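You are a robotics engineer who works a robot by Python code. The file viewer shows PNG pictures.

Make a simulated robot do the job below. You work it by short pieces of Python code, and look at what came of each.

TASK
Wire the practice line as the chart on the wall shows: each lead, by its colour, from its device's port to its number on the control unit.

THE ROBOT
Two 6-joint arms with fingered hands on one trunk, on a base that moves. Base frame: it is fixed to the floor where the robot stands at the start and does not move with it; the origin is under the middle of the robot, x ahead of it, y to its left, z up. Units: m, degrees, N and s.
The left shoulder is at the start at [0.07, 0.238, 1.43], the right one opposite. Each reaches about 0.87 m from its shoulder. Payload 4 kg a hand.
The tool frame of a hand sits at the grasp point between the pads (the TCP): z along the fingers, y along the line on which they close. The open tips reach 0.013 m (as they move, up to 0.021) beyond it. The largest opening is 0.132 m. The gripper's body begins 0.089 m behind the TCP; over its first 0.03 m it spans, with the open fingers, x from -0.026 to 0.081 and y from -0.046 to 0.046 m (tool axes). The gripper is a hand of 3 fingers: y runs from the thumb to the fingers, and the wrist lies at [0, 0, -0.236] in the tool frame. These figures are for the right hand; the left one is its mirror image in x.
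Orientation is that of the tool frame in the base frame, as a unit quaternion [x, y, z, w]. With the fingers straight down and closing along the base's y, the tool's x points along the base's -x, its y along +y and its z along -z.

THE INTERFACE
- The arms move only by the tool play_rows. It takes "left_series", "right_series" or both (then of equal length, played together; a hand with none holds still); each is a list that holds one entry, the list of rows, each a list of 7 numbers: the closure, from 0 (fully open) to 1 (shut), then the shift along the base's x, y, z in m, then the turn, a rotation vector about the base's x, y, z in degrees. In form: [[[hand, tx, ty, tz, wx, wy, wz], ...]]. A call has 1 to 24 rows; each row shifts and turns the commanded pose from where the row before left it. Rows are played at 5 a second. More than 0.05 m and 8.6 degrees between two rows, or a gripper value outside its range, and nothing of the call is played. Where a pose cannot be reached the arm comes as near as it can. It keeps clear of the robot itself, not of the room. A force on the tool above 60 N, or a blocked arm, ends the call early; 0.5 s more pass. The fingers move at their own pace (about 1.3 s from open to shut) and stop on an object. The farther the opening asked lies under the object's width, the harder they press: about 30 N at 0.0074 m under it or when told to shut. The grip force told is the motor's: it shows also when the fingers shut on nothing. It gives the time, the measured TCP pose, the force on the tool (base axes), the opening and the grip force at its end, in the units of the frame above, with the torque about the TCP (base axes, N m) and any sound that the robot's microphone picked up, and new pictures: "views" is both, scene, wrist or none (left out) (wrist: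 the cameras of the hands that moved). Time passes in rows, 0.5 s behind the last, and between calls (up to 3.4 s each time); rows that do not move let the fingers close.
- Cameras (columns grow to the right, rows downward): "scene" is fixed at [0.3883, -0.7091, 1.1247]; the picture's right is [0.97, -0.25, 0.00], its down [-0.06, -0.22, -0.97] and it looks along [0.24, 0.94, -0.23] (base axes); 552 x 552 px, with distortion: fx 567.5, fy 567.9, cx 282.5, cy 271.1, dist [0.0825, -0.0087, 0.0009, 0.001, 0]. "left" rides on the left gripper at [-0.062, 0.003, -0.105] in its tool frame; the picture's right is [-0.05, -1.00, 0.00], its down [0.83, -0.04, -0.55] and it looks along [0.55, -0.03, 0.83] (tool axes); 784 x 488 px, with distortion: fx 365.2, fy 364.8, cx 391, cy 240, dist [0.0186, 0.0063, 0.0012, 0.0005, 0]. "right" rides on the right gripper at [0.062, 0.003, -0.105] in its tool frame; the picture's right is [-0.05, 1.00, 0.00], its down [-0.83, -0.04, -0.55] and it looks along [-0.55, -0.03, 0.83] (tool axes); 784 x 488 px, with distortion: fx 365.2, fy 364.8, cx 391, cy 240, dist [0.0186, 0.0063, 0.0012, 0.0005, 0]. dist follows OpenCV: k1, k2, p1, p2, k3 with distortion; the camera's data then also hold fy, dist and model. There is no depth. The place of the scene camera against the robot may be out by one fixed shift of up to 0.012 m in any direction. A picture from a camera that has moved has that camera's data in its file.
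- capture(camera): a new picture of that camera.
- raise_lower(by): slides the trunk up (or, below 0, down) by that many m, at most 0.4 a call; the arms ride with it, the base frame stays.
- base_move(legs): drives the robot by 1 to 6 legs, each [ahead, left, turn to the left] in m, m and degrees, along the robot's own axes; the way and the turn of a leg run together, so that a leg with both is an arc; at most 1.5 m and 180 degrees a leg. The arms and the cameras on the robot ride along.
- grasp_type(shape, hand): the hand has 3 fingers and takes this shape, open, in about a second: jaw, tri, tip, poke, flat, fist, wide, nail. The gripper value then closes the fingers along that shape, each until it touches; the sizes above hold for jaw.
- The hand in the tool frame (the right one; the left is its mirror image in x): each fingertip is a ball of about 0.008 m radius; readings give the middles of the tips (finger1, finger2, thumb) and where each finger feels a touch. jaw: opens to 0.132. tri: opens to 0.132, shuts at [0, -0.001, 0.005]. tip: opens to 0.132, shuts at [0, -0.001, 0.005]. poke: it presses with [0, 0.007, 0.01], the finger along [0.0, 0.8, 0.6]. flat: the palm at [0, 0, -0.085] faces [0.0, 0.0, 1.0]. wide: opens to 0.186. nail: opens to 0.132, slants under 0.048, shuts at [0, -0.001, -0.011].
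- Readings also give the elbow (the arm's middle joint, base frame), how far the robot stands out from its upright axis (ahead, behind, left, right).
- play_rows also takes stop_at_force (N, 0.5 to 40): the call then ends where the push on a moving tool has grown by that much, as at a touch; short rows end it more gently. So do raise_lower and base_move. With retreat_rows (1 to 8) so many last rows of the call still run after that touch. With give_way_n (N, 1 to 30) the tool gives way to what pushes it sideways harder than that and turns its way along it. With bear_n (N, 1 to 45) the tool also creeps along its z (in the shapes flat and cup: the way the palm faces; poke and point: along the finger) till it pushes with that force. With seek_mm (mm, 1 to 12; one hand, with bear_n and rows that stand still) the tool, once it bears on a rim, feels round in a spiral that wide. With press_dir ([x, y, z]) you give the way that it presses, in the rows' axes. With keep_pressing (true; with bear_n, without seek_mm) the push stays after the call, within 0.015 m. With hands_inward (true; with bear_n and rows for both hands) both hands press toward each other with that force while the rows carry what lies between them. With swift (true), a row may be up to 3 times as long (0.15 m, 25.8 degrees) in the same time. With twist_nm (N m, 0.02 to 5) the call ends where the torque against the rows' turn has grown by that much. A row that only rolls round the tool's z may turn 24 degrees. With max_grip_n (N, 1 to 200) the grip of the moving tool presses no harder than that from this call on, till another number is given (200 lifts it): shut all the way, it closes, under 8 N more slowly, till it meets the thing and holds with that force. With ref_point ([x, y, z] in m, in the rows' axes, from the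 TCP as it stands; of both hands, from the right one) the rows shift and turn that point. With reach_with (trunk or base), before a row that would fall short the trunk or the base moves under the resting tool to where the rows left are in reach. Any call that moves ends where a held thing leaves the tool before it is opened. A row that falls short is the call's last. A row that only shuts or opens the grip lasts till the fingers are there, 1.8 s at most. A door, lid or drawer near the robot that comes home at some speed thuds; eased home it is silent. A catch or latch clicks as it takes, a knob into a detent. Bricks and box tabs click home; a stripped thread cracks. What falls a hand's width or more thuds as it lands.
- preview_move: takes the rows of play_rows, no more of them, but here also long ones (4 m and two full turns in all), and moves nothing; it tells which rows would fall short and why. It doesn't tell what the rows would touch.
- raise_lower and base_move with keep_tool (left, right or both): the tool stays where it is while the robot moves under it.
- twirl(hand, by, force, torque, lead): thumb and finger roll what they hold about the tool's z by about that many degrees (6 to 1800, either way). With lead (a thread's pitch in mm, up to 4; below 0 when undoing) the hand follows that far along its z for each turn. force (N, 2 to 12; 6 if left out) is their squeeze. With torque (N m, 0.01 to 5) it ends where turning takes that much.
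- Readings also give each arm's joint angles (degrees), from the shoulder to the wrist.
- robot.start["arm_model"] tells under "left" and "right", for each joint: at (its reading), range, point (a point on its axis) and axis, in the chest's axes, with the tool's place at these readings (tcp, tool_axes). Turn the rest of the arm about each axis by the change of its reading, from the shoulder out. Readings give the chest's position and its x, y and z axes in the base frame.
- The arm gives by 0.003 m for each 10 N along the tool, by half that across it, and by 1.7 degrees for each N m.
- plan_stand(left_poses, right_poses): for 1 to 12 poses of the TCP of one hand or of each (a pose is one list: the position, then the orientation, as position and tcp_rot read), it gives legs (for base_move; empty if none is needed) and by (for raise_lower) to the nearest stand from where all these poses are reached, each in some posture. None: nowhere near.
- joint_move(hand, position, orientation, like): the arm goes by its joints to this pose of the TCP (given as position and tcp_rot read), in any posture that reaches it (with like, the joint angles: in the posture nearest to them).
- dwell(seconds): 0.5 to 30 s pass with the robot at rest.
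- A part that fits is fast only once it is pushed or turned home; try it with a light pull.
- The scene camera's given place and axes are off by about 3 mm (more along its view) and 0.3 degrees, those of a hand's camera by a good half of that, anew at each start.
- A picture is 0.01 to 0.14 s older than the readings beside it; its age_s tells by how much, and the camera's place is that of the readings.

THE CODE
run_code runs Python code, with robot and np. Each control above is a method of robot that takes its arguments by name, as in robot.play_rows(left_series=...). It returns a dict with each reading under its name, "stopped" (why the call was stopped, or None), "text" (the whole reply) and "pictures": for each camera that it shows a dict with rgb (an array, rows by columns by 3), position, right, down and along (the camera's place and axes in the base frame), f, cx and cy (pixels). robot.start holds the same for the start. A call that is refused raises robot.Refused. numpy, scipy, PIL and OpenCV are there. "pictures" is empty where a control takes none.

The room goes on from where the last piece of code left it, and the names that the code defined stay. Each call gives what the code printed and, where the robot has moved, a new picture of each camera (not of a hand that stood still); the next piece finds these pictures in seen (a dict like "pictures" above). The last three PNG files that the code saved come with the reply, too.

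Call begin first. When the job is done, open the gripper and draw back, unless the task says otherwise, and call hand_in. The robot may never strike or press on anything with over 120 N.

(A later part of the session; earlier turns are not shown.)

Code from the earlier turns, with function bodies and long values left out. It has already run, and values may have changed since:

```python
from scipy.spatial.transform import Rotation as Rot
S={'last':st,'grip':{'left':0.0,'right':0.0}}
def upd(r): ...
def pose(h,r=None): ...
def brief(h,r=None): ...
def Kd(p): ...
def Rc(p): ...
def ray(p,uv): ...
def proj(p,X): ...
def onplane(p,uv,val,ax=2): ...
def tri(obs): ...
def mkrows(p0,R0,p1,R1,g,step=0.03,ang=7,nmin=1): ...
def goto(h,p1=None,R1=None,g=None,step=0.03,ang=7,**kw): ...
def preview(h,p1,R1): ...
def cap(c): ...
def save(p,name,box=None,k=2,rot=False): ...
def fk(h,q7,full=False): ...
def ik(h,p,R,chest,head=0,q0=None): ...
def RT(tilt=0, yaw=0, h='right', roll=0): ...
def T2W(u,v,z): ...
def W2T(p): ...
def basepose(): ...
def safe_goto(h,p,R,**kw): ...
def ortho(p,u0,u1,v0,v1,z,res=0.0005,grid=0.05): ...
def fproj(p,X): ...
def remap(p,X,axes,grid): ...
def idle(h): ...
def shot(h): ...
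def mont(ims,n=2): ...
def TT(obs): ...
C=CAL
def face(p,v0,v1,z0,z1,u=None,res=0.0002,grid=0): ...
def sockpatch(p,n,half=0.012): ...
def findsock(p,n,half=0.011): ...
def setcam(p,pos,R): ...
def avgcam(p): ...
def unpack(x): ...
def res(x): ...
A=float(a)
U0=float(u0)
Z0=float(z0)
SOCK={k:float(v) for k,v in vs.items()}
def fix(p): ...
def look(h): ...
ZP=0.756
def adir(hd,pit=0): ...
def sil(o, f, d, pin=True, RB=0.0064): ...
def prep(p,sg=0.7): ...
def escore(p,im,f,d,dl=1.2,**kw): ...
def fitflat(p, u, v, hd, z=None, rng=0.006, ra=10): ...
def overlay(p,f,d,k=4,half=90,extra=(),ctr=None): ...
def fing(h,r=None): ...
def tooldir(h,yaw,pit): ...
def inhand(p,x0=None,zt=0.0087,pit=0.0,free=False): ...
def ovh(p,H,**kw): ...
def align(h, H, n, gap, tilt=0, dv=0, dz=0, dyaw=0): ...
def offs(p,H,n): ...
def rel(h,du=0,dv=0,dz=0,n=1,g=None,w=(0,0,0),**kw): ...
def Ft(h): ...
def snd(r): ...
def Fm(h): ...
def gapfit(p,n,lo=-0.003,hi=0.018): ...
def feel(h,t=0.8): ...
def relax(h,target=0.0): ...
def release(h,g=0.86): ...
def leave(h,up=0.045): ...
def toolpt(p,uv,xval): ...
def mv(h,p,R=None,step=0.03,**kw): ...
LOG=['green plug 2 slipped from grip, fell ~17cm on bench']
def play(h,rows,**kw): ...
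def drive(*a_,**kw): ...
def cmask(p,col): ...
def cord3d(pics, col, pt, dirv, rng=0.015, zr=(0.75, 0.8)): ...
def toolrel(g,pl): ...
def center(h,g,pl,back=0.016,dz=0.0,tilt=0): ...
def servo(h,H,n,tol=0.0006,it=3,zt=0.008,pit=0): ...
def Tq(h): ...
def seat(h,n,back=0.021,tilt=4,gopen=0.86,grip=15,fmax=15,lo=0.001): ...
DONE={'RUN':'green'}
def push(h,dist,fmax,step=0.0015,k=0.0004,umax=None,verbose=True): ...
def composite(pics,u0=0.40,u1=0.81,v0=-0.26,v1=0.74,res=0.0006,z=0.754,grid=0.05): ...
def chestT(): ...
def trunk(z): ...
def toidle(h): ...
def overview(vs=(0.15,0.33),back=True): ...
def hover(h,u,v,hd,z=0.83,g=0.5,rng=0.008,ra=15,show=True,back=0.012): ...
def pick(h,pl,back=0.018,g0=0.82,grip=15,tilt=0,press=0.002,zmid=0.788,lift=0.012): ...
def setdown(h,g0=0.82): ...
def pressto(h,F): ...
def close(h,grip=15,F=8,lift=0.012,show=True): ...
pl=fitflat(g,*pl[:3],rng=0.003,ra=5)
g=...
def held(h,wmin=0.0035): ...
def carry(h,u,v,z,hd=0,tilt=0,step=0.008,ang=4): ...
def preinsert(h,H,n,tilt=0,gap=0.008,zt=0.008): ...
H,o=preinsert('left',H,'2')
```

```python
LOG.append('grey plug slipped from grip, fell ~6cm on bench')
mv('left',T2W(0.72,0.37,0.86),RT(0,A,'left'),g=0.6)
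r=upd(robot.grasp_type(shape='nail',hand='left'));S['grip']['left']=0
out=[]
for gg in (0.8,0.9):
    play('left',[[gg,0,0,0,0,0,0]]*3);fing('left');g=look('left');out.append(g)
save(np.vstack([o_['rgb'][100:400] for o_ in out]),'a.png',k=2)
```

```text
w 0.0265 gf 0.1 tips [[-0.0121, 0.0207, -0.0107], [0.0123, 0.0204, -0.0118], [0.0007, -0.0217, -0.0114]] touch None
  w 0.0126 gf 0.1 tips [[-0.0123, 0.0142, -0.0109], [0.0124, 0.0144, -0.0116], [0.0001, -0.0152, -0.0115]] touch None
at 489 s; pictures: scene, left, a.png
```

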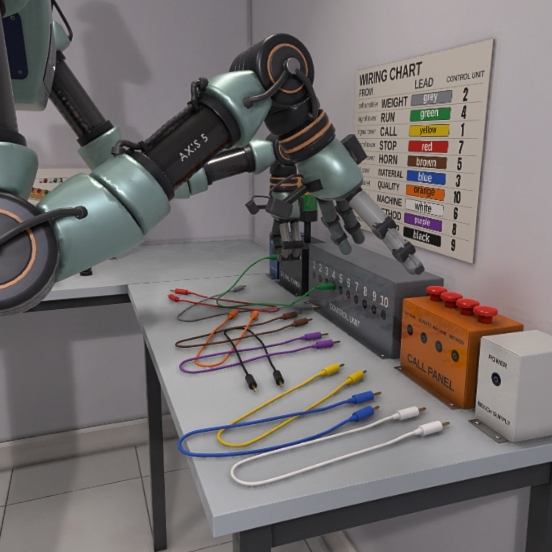

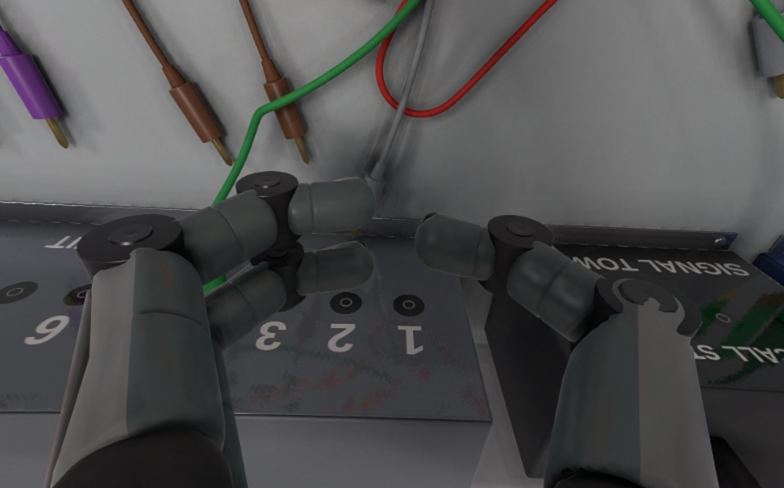

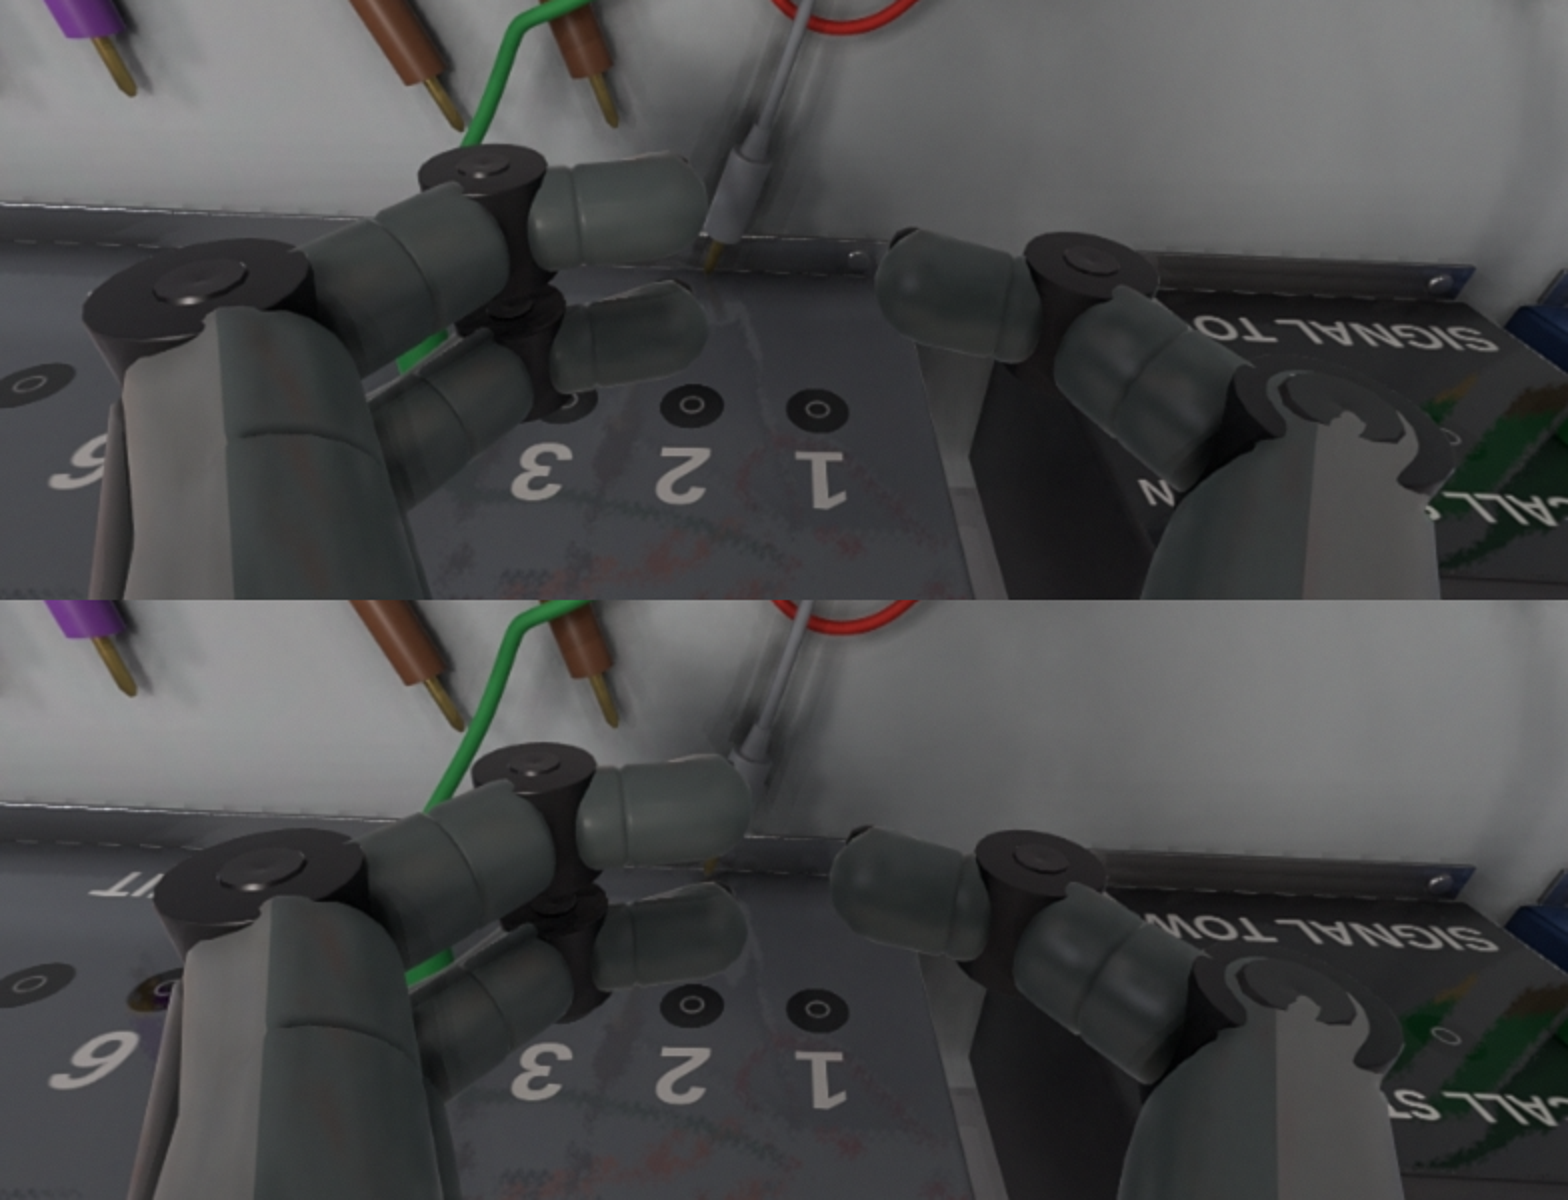

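```python
print('nail thumb distal',toolpt(g,(520,229),-0.0105),'finger distal',toolpt(g,(267,184),-0.022),'mid',toolpt(g,(130,233),-0.0245))
S['grip']['left']=0.66
g,pl=hover('left',0.762,0.363,-15,z=0.815,g=0.66,back=0.02)
```

```text
nail thumb distal [-0.0105 -0.0345 -0.0199] finger distal [-0.022   0.0325 -0.023 ] mid [-0.0245  0.0484 -0.0506]
plug [  0.7639   0.3561 -17.6989   0.3455]
at 491 s; pictures: scene, left, a.png
```

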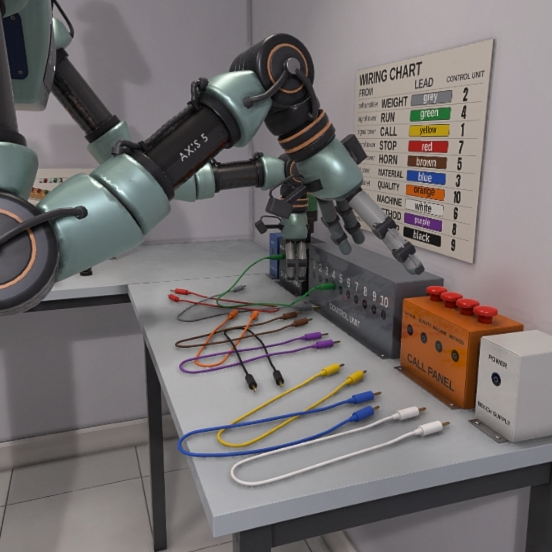

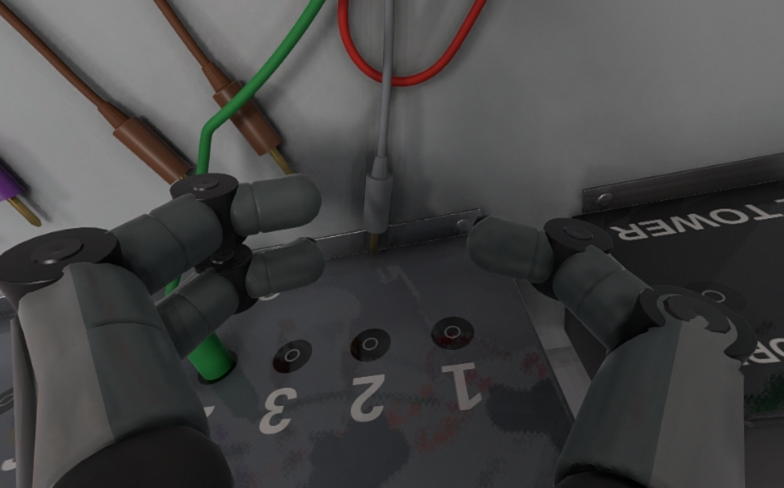

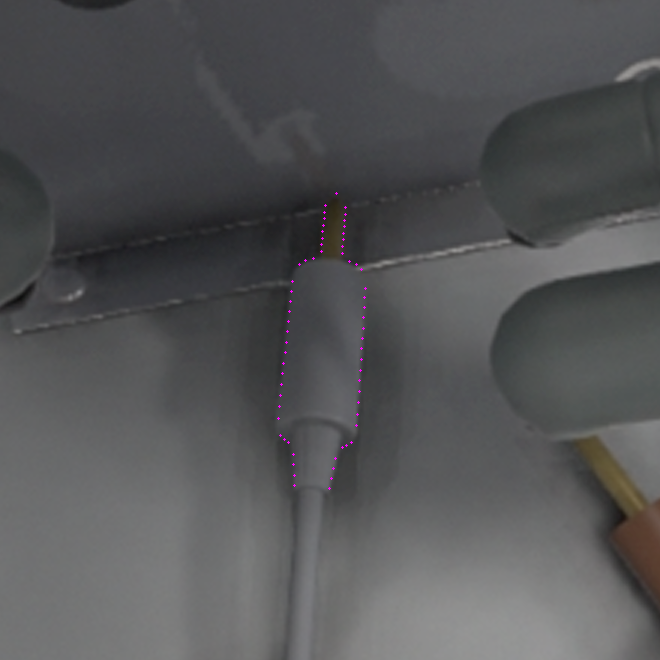

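```python
def onU(p,uv,u=None):
    u=U0 if u is None else u
    o,v=ray(p,uv);o=W2T(o);v=W2T(v);return o+v*(u-o[0])/v[0]
print('CU top',onU(C[10],(389,400)),'call top',onU(C[3],(400,375)),'tower',onU(C[9],(450,373)))
d=adir(pl[2]);R=RT(8,A+pl[2],'left');ZN=-0.0115
def tgt(pl,R,back,z):   # place the point between the nail tips
    d=adir(pl[2]);return T2W(pl[0],pl[1],z)+(0.015-back)*d-R.apply([0,0,ZN])
play('left',[[0.82,0,0,0,0,0,0]]*2)
mv('left',tgt(pl,R,0.021,0.785),R,step=0.006,stop_at_force=3);feel('left');fing('left')
g=look('left');pl=fitflat(g,*pl[:3],rng=0.003,ra=5);print(toolrel(g,pl))
e=W2T(tgt(pl,R,0.021,0.785)-g['tp']);rel('left',e[0],e[1],0)
r=rel('left',dz=-0.03,n=13,stop_at_force=3);feel('left');fing('left')
g=look('left');pl=fitflat(g,*pl[:3],rng=0.003,ra=5);print(toolrel(g,pl))
d=adir(pl[2]);save(overlay(g,T2W(pl[0],pl[1],ZP)+0.015*d,d,k=3,half=130),'a.png',k=1)
```

```text
CU top [0.7962 0.3839 0.8824] call top [ 0.7962 -0.0761  0.8629] tower [0.7962 0.5053 0.8638]
[0.7592 0.3566 0.7742] Fm [ 0.1  0.  -0. ] T [-0.01 -0.03 -0.01] gf 0.1 w 0.0231 []
  w 0.0231 gf 0.1 tips [[-0.0121, 0.0203, -0.0109], [0.012, 0.0203, -0.0099], [-0.0006, -0.0215, -0.0123]] touch None
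front 16.9 lat@tcp -0.1 z 19.8 yaw 0.4
touch stop stopped in row 13 
[0.7593 0.3573 0.7505] Fm [ 0.6 -0.   1.6] T [-0.02  0.05  0.01] gf 0.2 w 0.0231 []
  w 0.0231 gf 0.2 tips [[-0.0127, 0.0198, -0.0114], [0.012, 0.0203, -0.0099], [-0.0006, -0.0215, -0.0123]] touch [[-0.0162, 0.0147, -0.0031], None, None]
front 20.7 lat@tcp -0.9 z -3.7 yaw 0.5
at 500 s; pictures: scene, left, a.png
```

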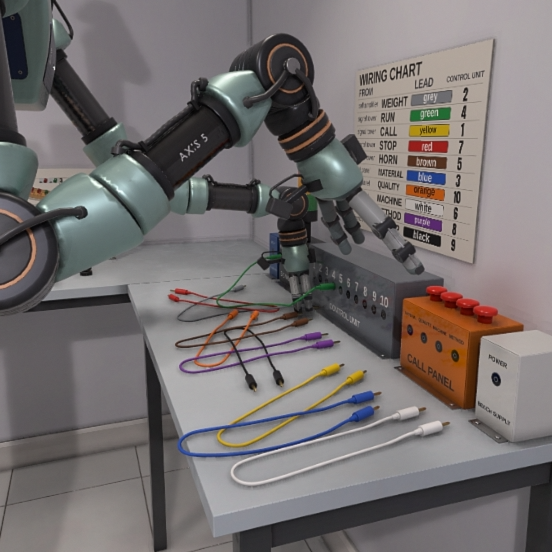

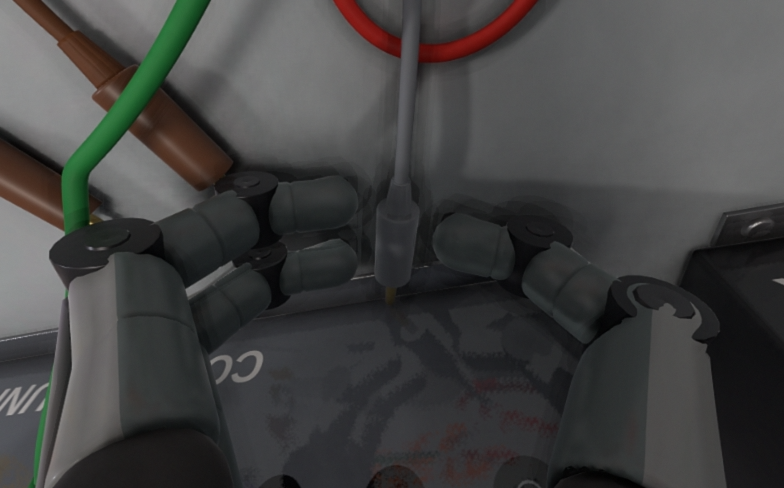

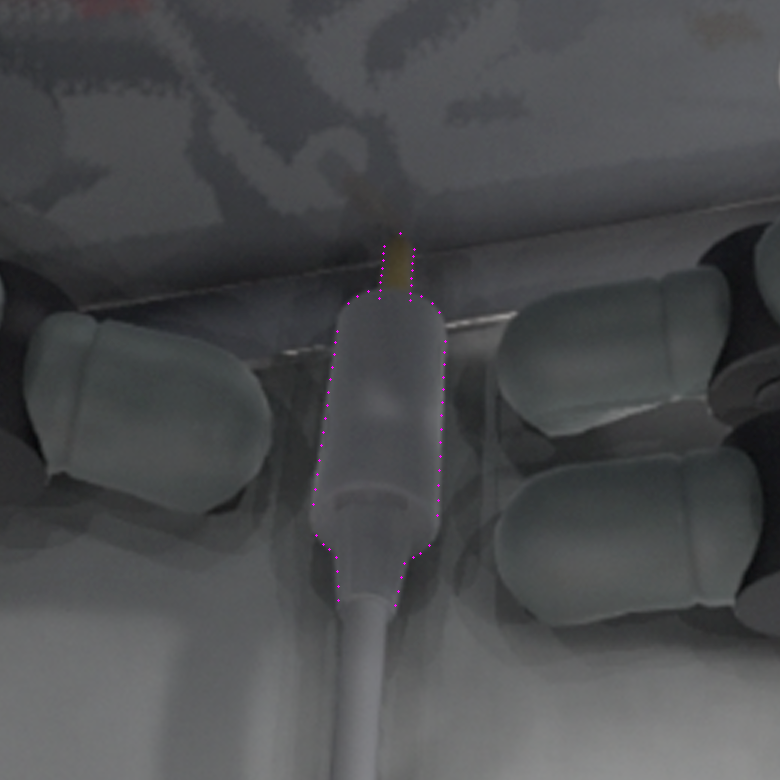

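```python
pressto('left',4.5)
play('left',[[1,0,0,0,0,0,0]]*3,max_grip_n=15);feel('left');fing('left')
rel('left',du=-0.012,dv=0.004,dz=0.012,n=5);feel('left');fing('left')
g=look('left')
for zt in (-0.011,-0.008): H=inhand(g,zt=zt);print(H['x'],H['sc'])
Hf=inhand(g,H['x'],zt=-0.008,free=True);print(Hf['x'],Hf['sc'])
save(np.hstack([ovh(g,H),ovh(g,Hf)]),'a.png',k=1)
```

```text
[0.7604 0.3576 0.7472] Fm [-0.5 -1.4  3.5] T [-0.    0.06 -0.01] gf 15.3 w 0.007 []
  w 0.007 gf 15.3 tips [[-0.0113, 0.011, -0.011], [0.0114, 0.0095, -0.0102], [-0.0001, -0.0134, -0.0123]] touch [[-0.0119, 0.0097, -0.0077], [0.012, 0.0042, -0.0088], [-0.0003, -0.0067, -0.0103]]
[0.7474 0.3614 0.7576] Fm [-0.1 -0.2 -0.2] T [-0.   -0.01 -0.02] gf 11.2 w 0.0067 []
  w 0.0067 gf 11.2 tips [[-0.0113, 0.011, -0.011], [0.0114, 0.0095, -0.0102], [0.0007, -0.014, -0.0118]] touch [[-0.0087, 0.0056, -0.01], [0.0111, 0.0042, -0.0087], [0.0001, -0.0082, -0.0091]]
[16.0065 -2.9431 -3.5262] 0.2696278099201422
[19.6862 -3.1224 -3.8271] 0.2714200802037498
[ 19.0888  -3.1725  -3.9246 -10.276   -9.1383] 0.2925758506652176
at 508 s; pictures: scene, left, a.png
```

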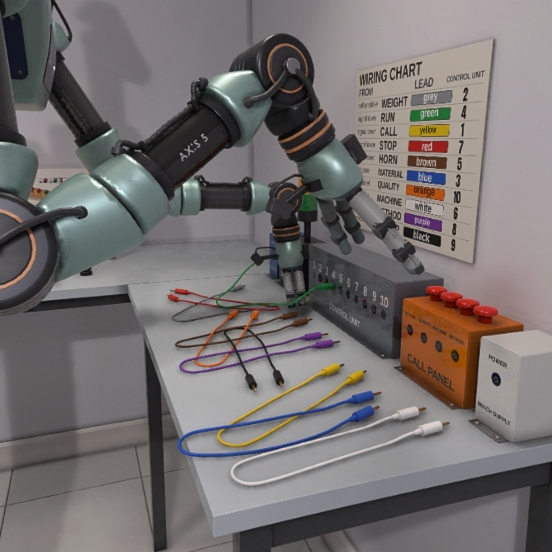

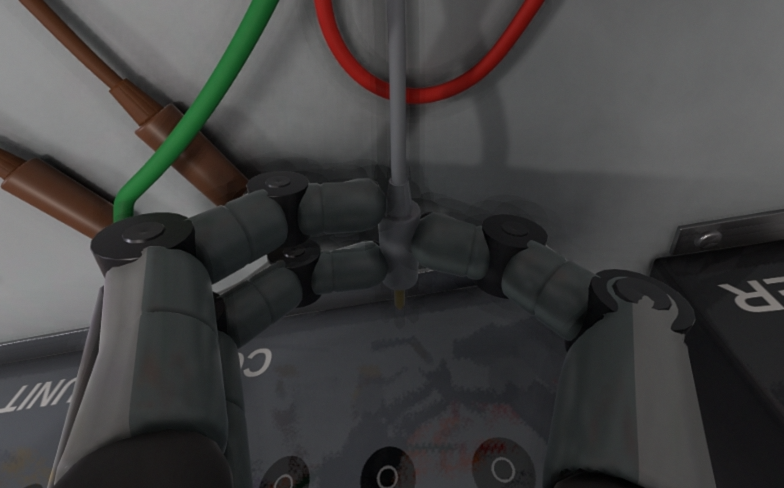

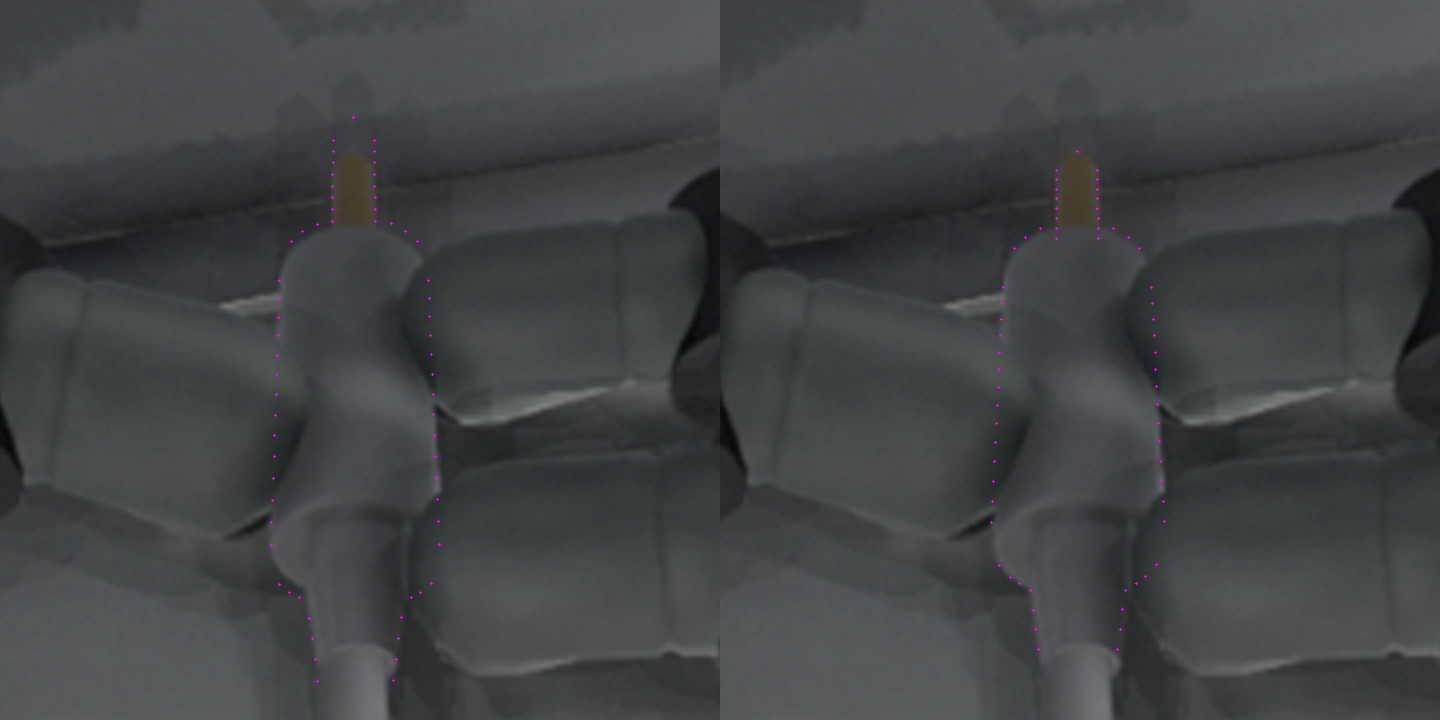

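```python
def inh(g,H,free=False):
    K=inhand(g,H['x'],zt=H['zt'],pit=H['pit'],free=free);K['zt']=H['zt'];K['pit']=H['pit'];return K
def servo(h,H,n,tol=0.0006,it=3):
    for i in range(it+1):
        upd(robot.dwell(seconds=0.5));held(h)
        g=look(h);H=inh(g,H);o=offs(g,H,n)
        if max(abs(o[1]),abs(o[2]))<tol or i==it:break
        rel(h,0,o[1],o[2])
    return g,H,o
def align(h,H,n,gap,tilt=None,roll=0):
    tilt=-H['pit'] if tilt is None else tilt
    R=RT(tilt,A,h);dw=R.apply(H['d']);ye=np.degrees(np.arctan2(dw[1],dw[0]))-A
    R=Rot.from_rotvec(adir(0)*roll,degrees=True)*Rot.from_euler('z',-ye,degrees=True)*R
    return T2W(U0-gap,SOCK[n],Z0)-R.apply(H['f']+0.018*H['d']),R
def preinsert(h,H,n,tilt=None,gap=0.007,roll=0,via=None):
    g=look(h);H=inh(g,H)
    p,R=align(h,H,n,gap,tilt,roll)
    if via is not None: mv(h,p+T2W(*via),R,step=0.008,ang=4);held(h)
    mv(h,p,R,step=0.006,ang=4,stop_at_force=4)
    g,H,o=servo(h,H,n);Hf=inh(g,H,True);print(H['x'],round(H['sc'],2),'free',Hf['x'],round(Hf['sc'],2),Fm(h));fing(h)
    save(ovh(g,H,extra=[T2W(U0,SOCK[n],Z0)],k=4,half=80,ctr=proj(g,g['tp']+g['tR'].apply(H['f']))),'a.png',k=1)
    return H,o
H['zt']=-0.0092;H['pit']=-8.5;H['x']=np.array([19.,-3.1,-3.9])
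carry('left',0.742,0.362,0.81,hd=0,tilt=8)
H,o=preinsert('left',H,'2')
```

```text
carry [-0.4 -0.3 -0.2] 0.0067;socket-tip mm (u,v,z) [ 7.74 -0.2   1.35] ring [-0.56  0.4   0.72] yaw 0.7 pitch -0.2
socket-tip mm (u,v,z) [ 7.65 -0.26  0.26] ring [0.55 0.55 0.71] yaw 0.9 pitch -0.2
[19.5055 -3.4682 -4.3294] 0.27 free [21.5116 -3.6027 -4.5474 -5.146  -1.0046] 0.28 [-0.5  0.   0.1]
  w 0.0057 gf 10.7 tips [[-0.0118, 0.0111, -0.0123], [0.0117, 0.0092, -0.0099], [-0.0002, -0.0132, -0.0125]] touch [[-0.0091, 0.0051, -0.0094], [0.0111, 0.0028, -0.0083], [0.0, -0.0068, -0.0088]]
at 515 s; pictures: scene, left, a.png
```

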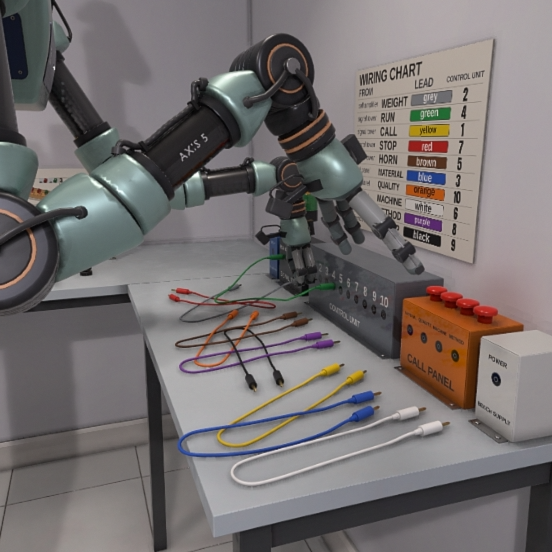

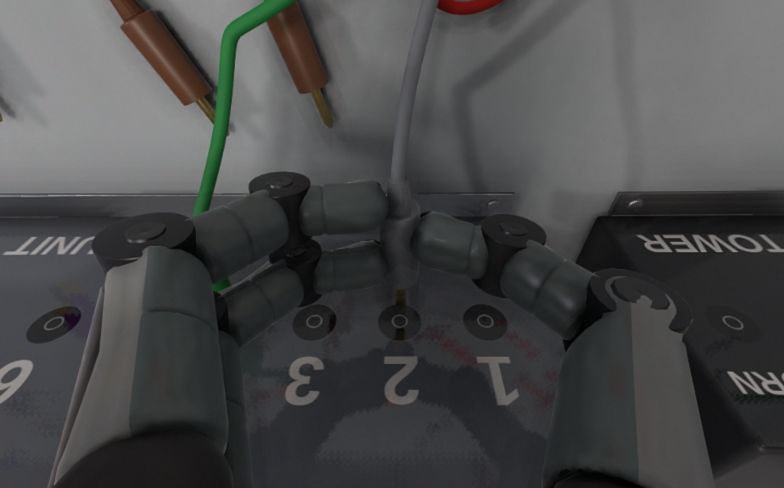

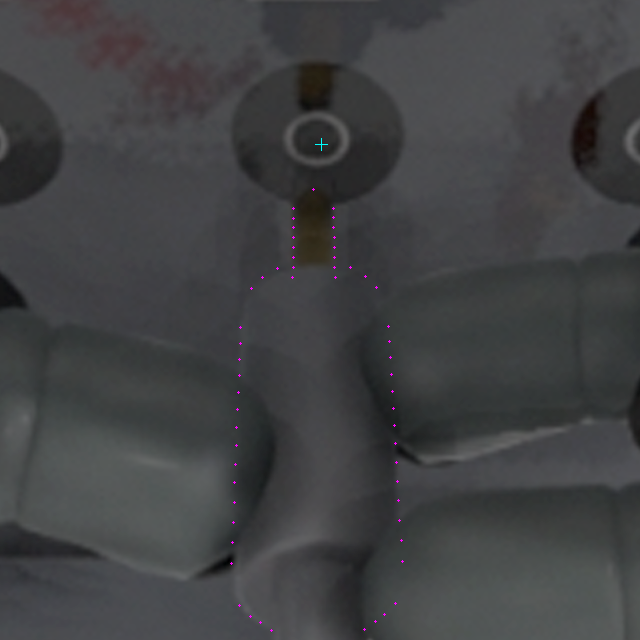

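```python
rel('left',du=o[0]-0.0025,dz=0.0007,n=3,stop_at_force=4)
snap=push('left',0.028,12.5,umax=None);fing('left')
g=look('left');x,sc_,fd_=gapfit(g,'2',-0.002,0.02);print(x,sc_,snap);save(overlay(g,*fd_,k=3),'a.png',k=1)
```

```text
757.5:-0.2,0.1,-0.2 | 758.5:-0.6,-0.1,-0.0 | 760.2:-0.8,-0.6,-0.1 | 762.5:-0.4,-0.9,-0.5 | 763.2:-1.4,-0.4,-0.4 | 764.6:-2.5,-0.6,-0.5 | 765.3:-3.7,-0.8,-0.1 | 765.8:-5.6,-0.5,0.5 | 768.5:-4.5,-0.0,0.5 | 770.1:-5.6,0.6,0.8 | 770.5:-5.9,0.4,0.5 | 771.0:-7.8,0.0,0.5 | 771.2:-9.6,1.1,0.5 | 772.8:-11.2,0.1,1.0 | 773.3:-12.6,0.4,1.6 T [-0.01 -0.11  0.01]
  w 0.0053 gf 14.7 tips [[-0.0109, 0.0098, -0.012], [0.0124, 0.0093, -0.0098], [-0.0002, -0.0132, -0.0125]] touch [[-0.0094, 0.0058, -0.0105], [0.0103, 0.0025, -0.0073], [0.0011, -0.0071, -0.0098]]
[4.5554 0.5656 0.4037] 0.2882976280688717 False
at 531 s; pictures: scene, left, a.png
```

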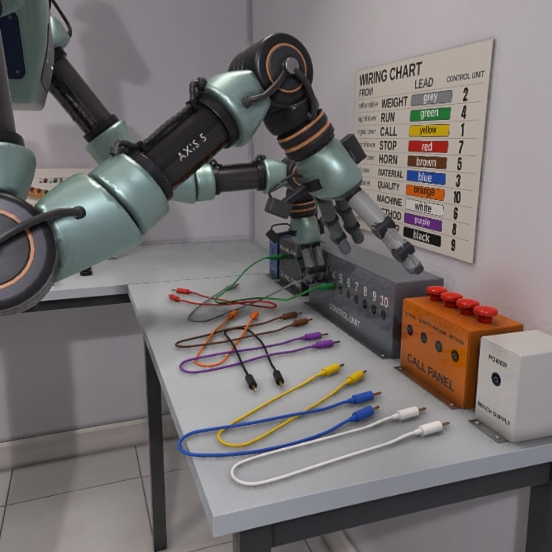

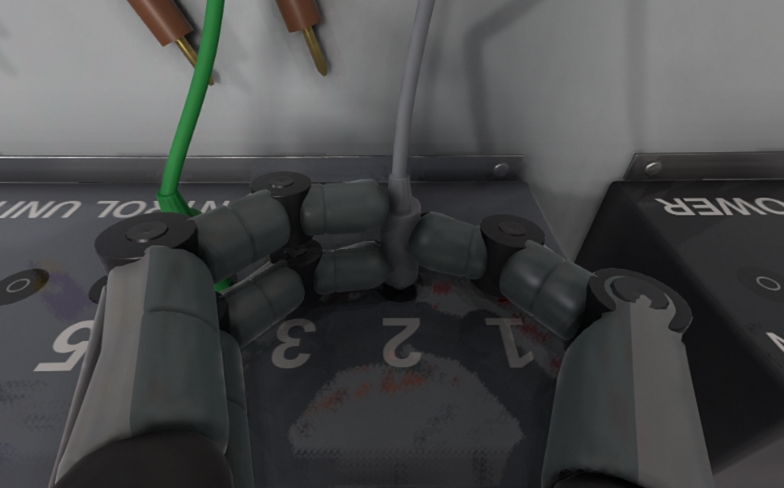

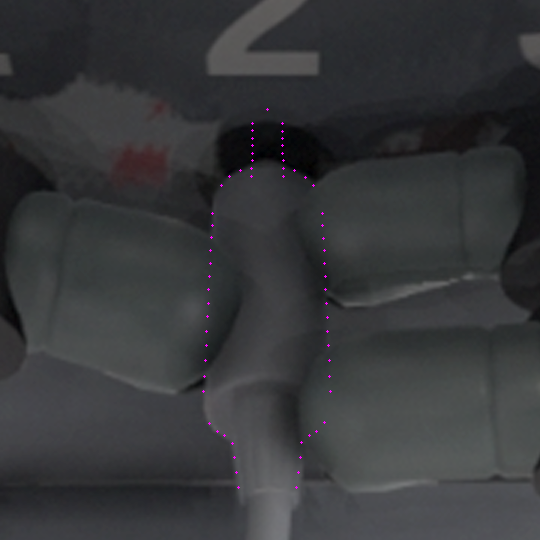

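```python
snap=push('left',0.008,17);fing('left')
release('left',0.84);upd(robot.dwell(seconds=0.5))
g=look('left');x,sc_,fd_=gapfit(g,'2',-0.003,0.012);print(x,sc_,snap);save(overlay(g,*fd_,k=3),'a.png',k=1)
```

```text
HEARD snap
   775.2:-15.0,-0.0,2.4 | 777.2:-9.2,0.3,0.1 | 777.3:-10.4,0.6,-0.5 | 777.6:-14.0,0.1,1.1 T [-0.01 -0.12  0.  ]
  w 0.005 gf 15.1 tips [[-0.0109, 0.0098, -0.012], [0.0124, 0.0093, -0.0098], [-0.0002, -0.0132, -0.0125]] touch [[-0.0102, 0.0051, -0.0096], [0.0102, 0.0028, -0.0073], [0.0013, -0.0064, -0.0101]]
[0.7232 0.0499 0.1347] 0.30277746265525357 True
at 542 s; pictures: scene, left, a.png
```

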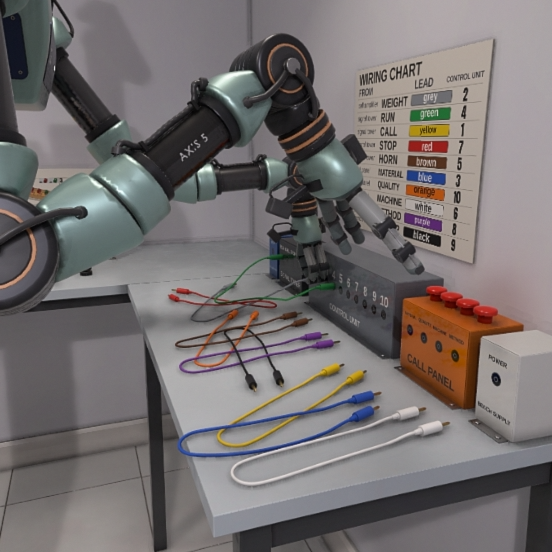

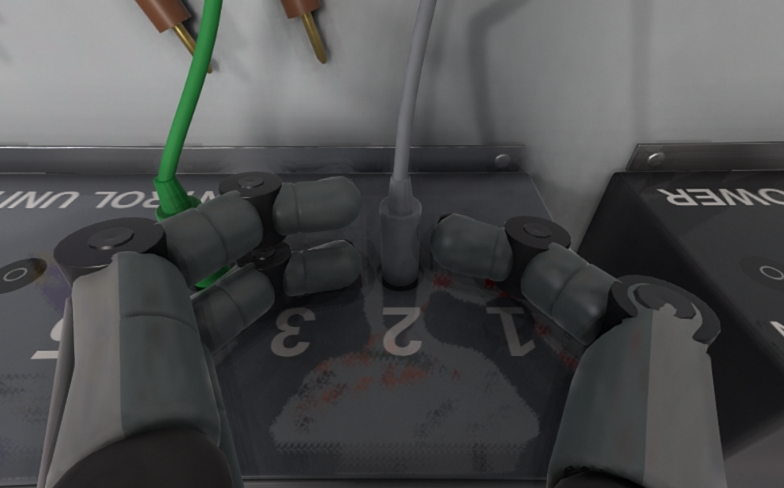

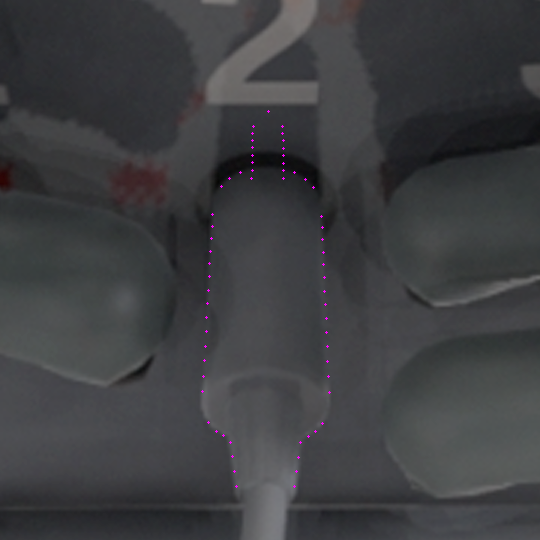

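```python
DONE['2']='grey'
leave('left')
mv('left',T2W(0.68,0.40,0.88),RT(8,A,'left'),g=0.0)
drive(u=0.16,v=0.30)
def peek(h,u,v,z=0.90,tilt=8,hd=0,span=0.2,name='a.png',res=0.0004):
    mv(h,T2W(u,v,z),RT(tilt,A+hd,h),g=0.0);upd(robot.dwell(seconds=1));g=look(h)
    im=ortho(g,max(0.42,u-0.08),0.81,v-span,v+span,0.755,res=res,grid=0.05)
    save(np.clip(im*(1.3 if h=='left' else 1),0,255).astype(np.uint8),name,k=1);return g
g=peek('left',0.55,0.55,0.89,tilt=7)
```

```text
base (array([0.1599, 0.293 ]), 6.0) None chest z 1.3202
at 549 s; pictures: scene, right, left, a.png
```

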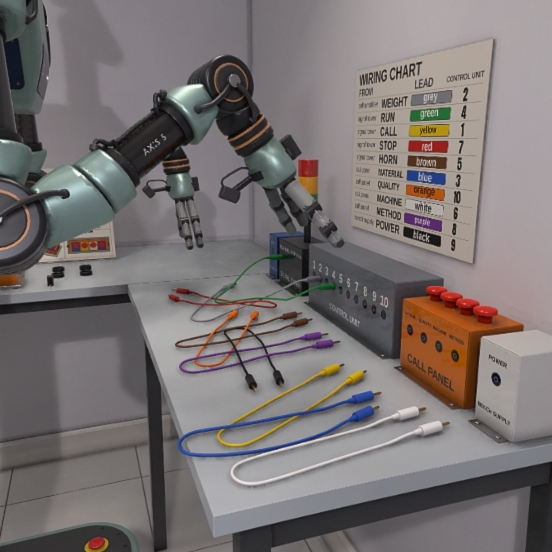

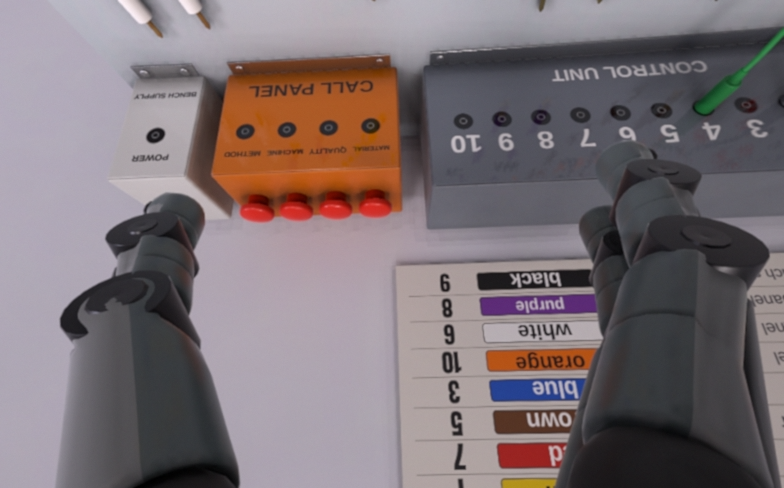

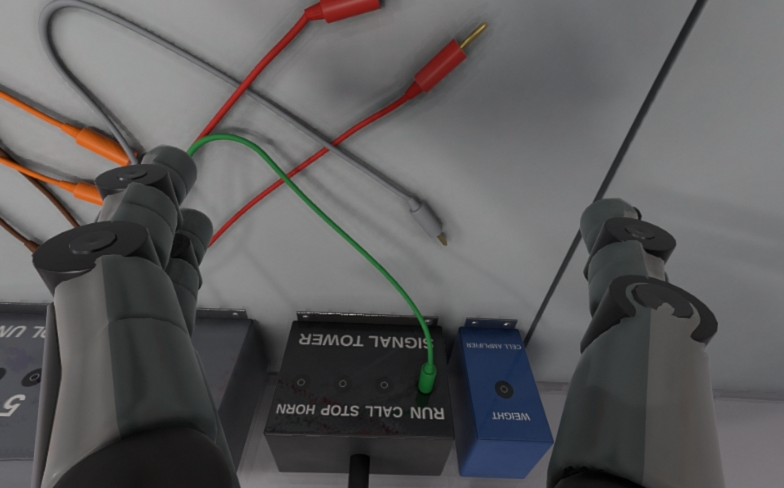

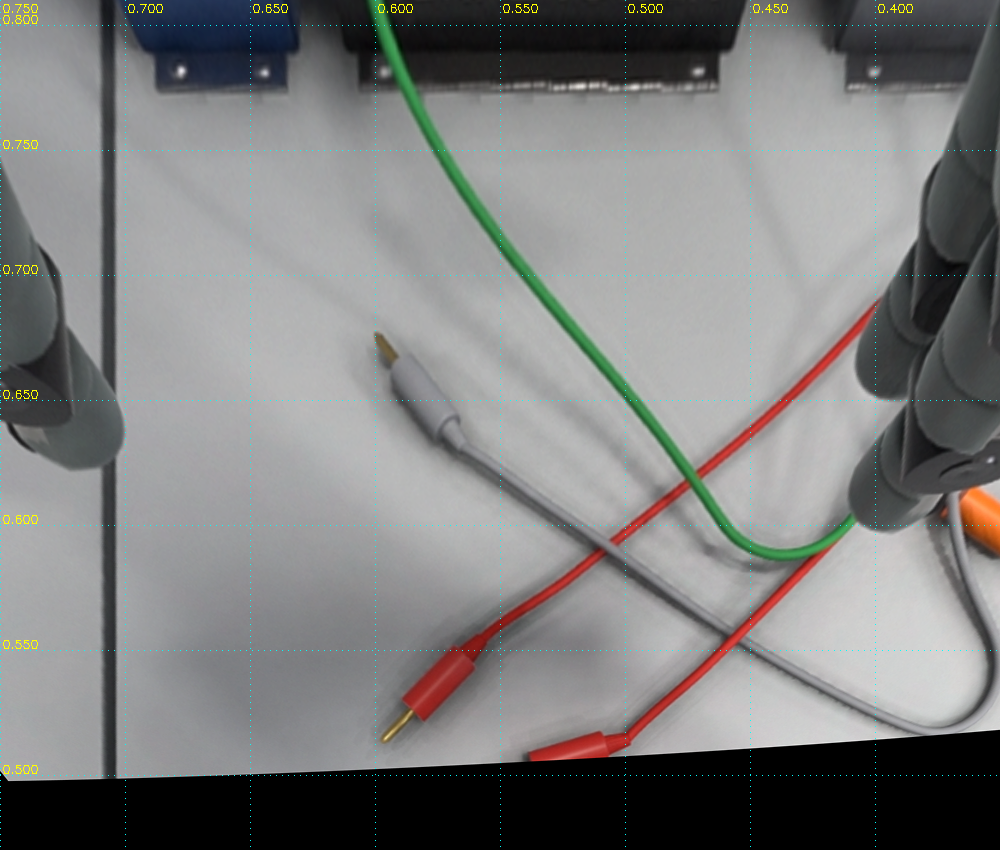

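```python
def shape(h,s):
    if S['last'][h+'_shape']!=s:
        upd(robot.grasp_type(shape=s,hand=h));S['grip'][h]=0
def ntgt(pl,R,back,z):
    # TCP such that the plug's front lies 'back' ahead in tool x, with the plug at tool z=-0.009 and height z
    d=adir(pl[2]);return T2W(pl[0],pl[1],z)+(0.015-back)*d-R.apply([0,0,-0.009])
def nhover(h,u,v,hd,z=0.825,tilt=4,rng=0.008,ra=15,g=0.66):
    shape(h,'nail');R=RT(tilt,A+hd,h)
    mv(h,ntgt((u,v,hd),R,0.025,z),R,g=g);upd(robot.dwell(seconds=0.7))
    gp=look(h);pl=fitflat(gp,u,v,hd,rng=rng,ra=ra);print('plug',np.round(pl,4))
    d=adir(pl[2]);save(overlay(gp,T2W(pl[0],pl[1],ZP)+0.015*d,d,k=3,half=100),'a.png',k=1)
    return gp,pl
def ndown(h,pl,back=0.0205,g0=0.82,tilt=4,zmid=0.781):
    R=RT(tilt,A+pl[2],h)
    play(h,[[g0,0,0,0,0,0,0]]*2)
    r=mv(h,ntgt(pl,R,back,zmid),R,step=0.006,stop_at_force=3);upd(robot.dwell(seconds=0.5))
    if r['stopped']: feel(h);raise RuntimeError('blocked above')
    g=look(h);pl=fitflat(g,*pl[:3],rng=0.003,ra=5);print('mid',toolrel(g,pl),round(pl[3],2))
    R=RT(tilt,A+pl[2],h);e=W2T(ntgt(pl,R,back,zmid)-g['tp']);w=(R*g['tR'].inv()).as_rotvec(degrees=True)
    rel(h,e[0],e[1],0,n=2,w=w)
    r=rel(h,dz=0.751-zmid,n=int((zmid-0.751)/0.0023),stop_at_force=3);upd(robot.dwell(seconds=0.5))
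    g=look(h);pl=fitflat(g,*pl[:3],rng=0.003,ra=5);z=W2T(g['tp'])[2];print('down z %.4f'%z,toolrel(g,pl),Fm(h),round(pl[3],2))
    if z>0.7505+tilt*0.0003:
        d=adir(pl[2]);save(overlay(g,T2W(pl[0],pl[1],ZP)+0.015*d,d,k=3,half=130),'a.png',k=1);fing(h);raise RuntimeError('stopped high')
    e=W2T(ntgt(pl,R,back,0)-g['tp'])
    if np.hypot(e[0],e[1])>0.0018: rel(h,e[0],e[1],0,n=2)
    return pl
def nclose(h,tilt=4,grip=18,lift=0.012):
    f0=pressto(h,4.5)
    play(h,[[1,0,0,0,0,0,0]]*3,max_grip_n=grip);upd(robot.dwell(seconds=0.5));zt=W2T(pose(h)[0])[2]-ZP;print('press',f0,Fm(h),'zt',round(zt,4),'gf',S['last'][h+'_gripper_force'])
    rel(h,dz=lift,n=max(3,int(lift/0.003)));upd(robot.dwell(seconds=0.6));fing(h)
    g=look(h);H=inhand(g,zt=-0.009,pit=-tilt);H['zt']=-0.009;H['pit']=-tilt;Hf=inh(g,H,True)
    print('inhand',H['x'],round(H['sc'],2),'free',Hf['x'],round(Hf['sc'],2));save(ovh(g,H,k=3),'a.png',k=1)
    return H
g,pl=nhover('left',0.651,0.581,36)
assert pl[3]>0.27
pl=ndown('left',pl);H=nclose('left')
```

```text
plug [ 0.651   0.5794 37.6444  0.2983]
mid front 19.0 lat@tcp -4.2 z 13.8 yaw 0.0 0.36
touch stop stopped in row 12 
down z 0.7480 front 20.8 lat@tcp -3.1 z -6.6 yaw 0.1 [-0.1  0.   1.6] 0.39
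press 4.2 [0.4 0.5 2.7] zt -0.0081 gf 17.6
  w 0.0065 gf 18.0 tips [[-0.0128, 0.0105, -0.0105], [0.0122, 0.0099, -0.0112], [0.0006, -0.0128, -0.0132]] touch [[-0.0102, 0.0056, -0.0097], [0.0108, 0.0048, -0.0097], [0.0003, -0.0074, -0.0102]]
inhand [20.5987 -2.4184 -3.0363] 0.29 free [19.5237 -2.3521 -3.1942 -9.4807 -2.6473] 0.3
at 570 s; pictures: scene, left, a.png
```

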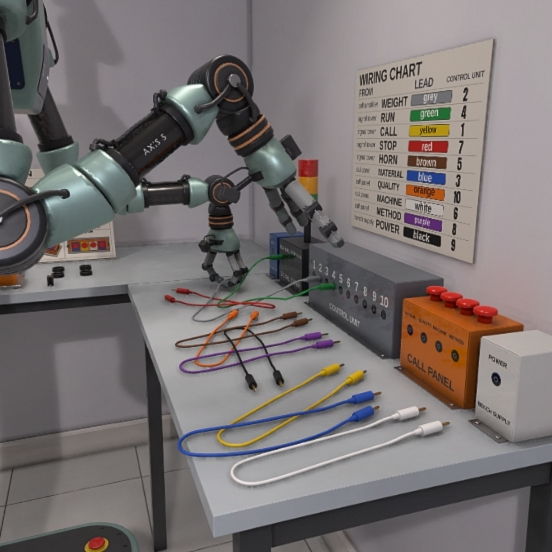

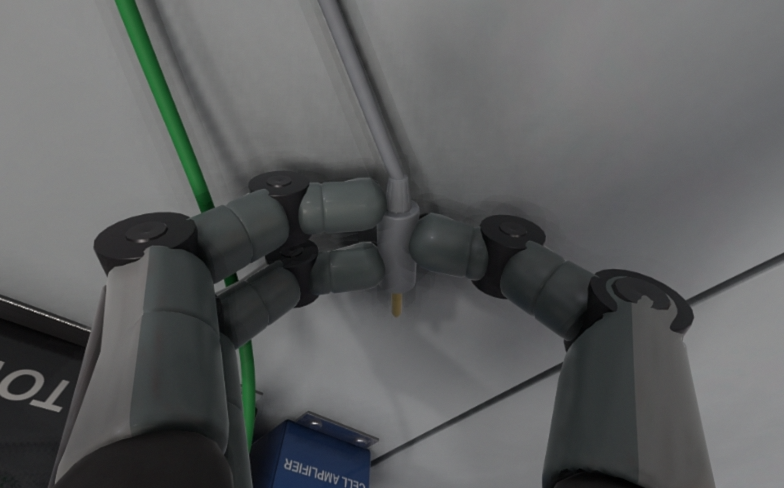

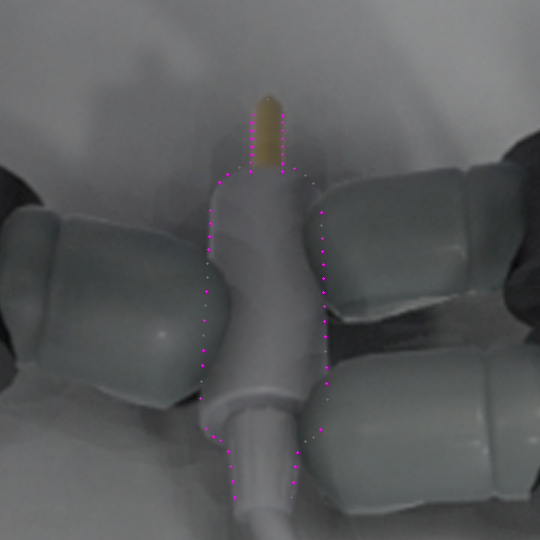

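```python
carry('left',0.66,0.60,0.79,hd=25,tilt=4)
drive(u=0.175,v=0.37);held('left')
carry('left',0.72,0.665,0.815,hd=3,tilt=4)
H,o=preinsert('left',H,'WEIGHT')
```

```text
carry [ 0.3  0.8 -0.4] 0.0064;base (array([0.1774, 0.3724]), 5.8) None chest z 1.3205
  carry [-0.9 -0.8  0.4] 0.0064;socket-tip mm (u,v,z) [ 9.    0.24 -1.  ] ring [-0.25 -0.9   0.88] yaw -0.4 pitch -0.0
socket-tip mm (u,v,z) [ 8.93  0.02 -0.01] ring [-0.32 -0.68  0.89] yaw -0.4 pitch -0.1
[20.7597 -2.453  -2.9875] 0.3 free [20.5424 -2.4127 -2.7982 -8.5029 -1.9386] 0.31 [-0.3 -0.5 -0.4]
  w 0.0064 gf 18.3 tips [[-0.0128, 0.0105, -0.0105], [0.0122, 0.0099, -0.0112], [0.0006, -0.0128, -0.0132]] touch [[-0.0104, 0.0058, -0.0097], [0.0105, 0.0035, -0.0098], [-0.0003, -0.0075, -0.0101]]
at 579 s; pictures: scene, right, left, a.png
```

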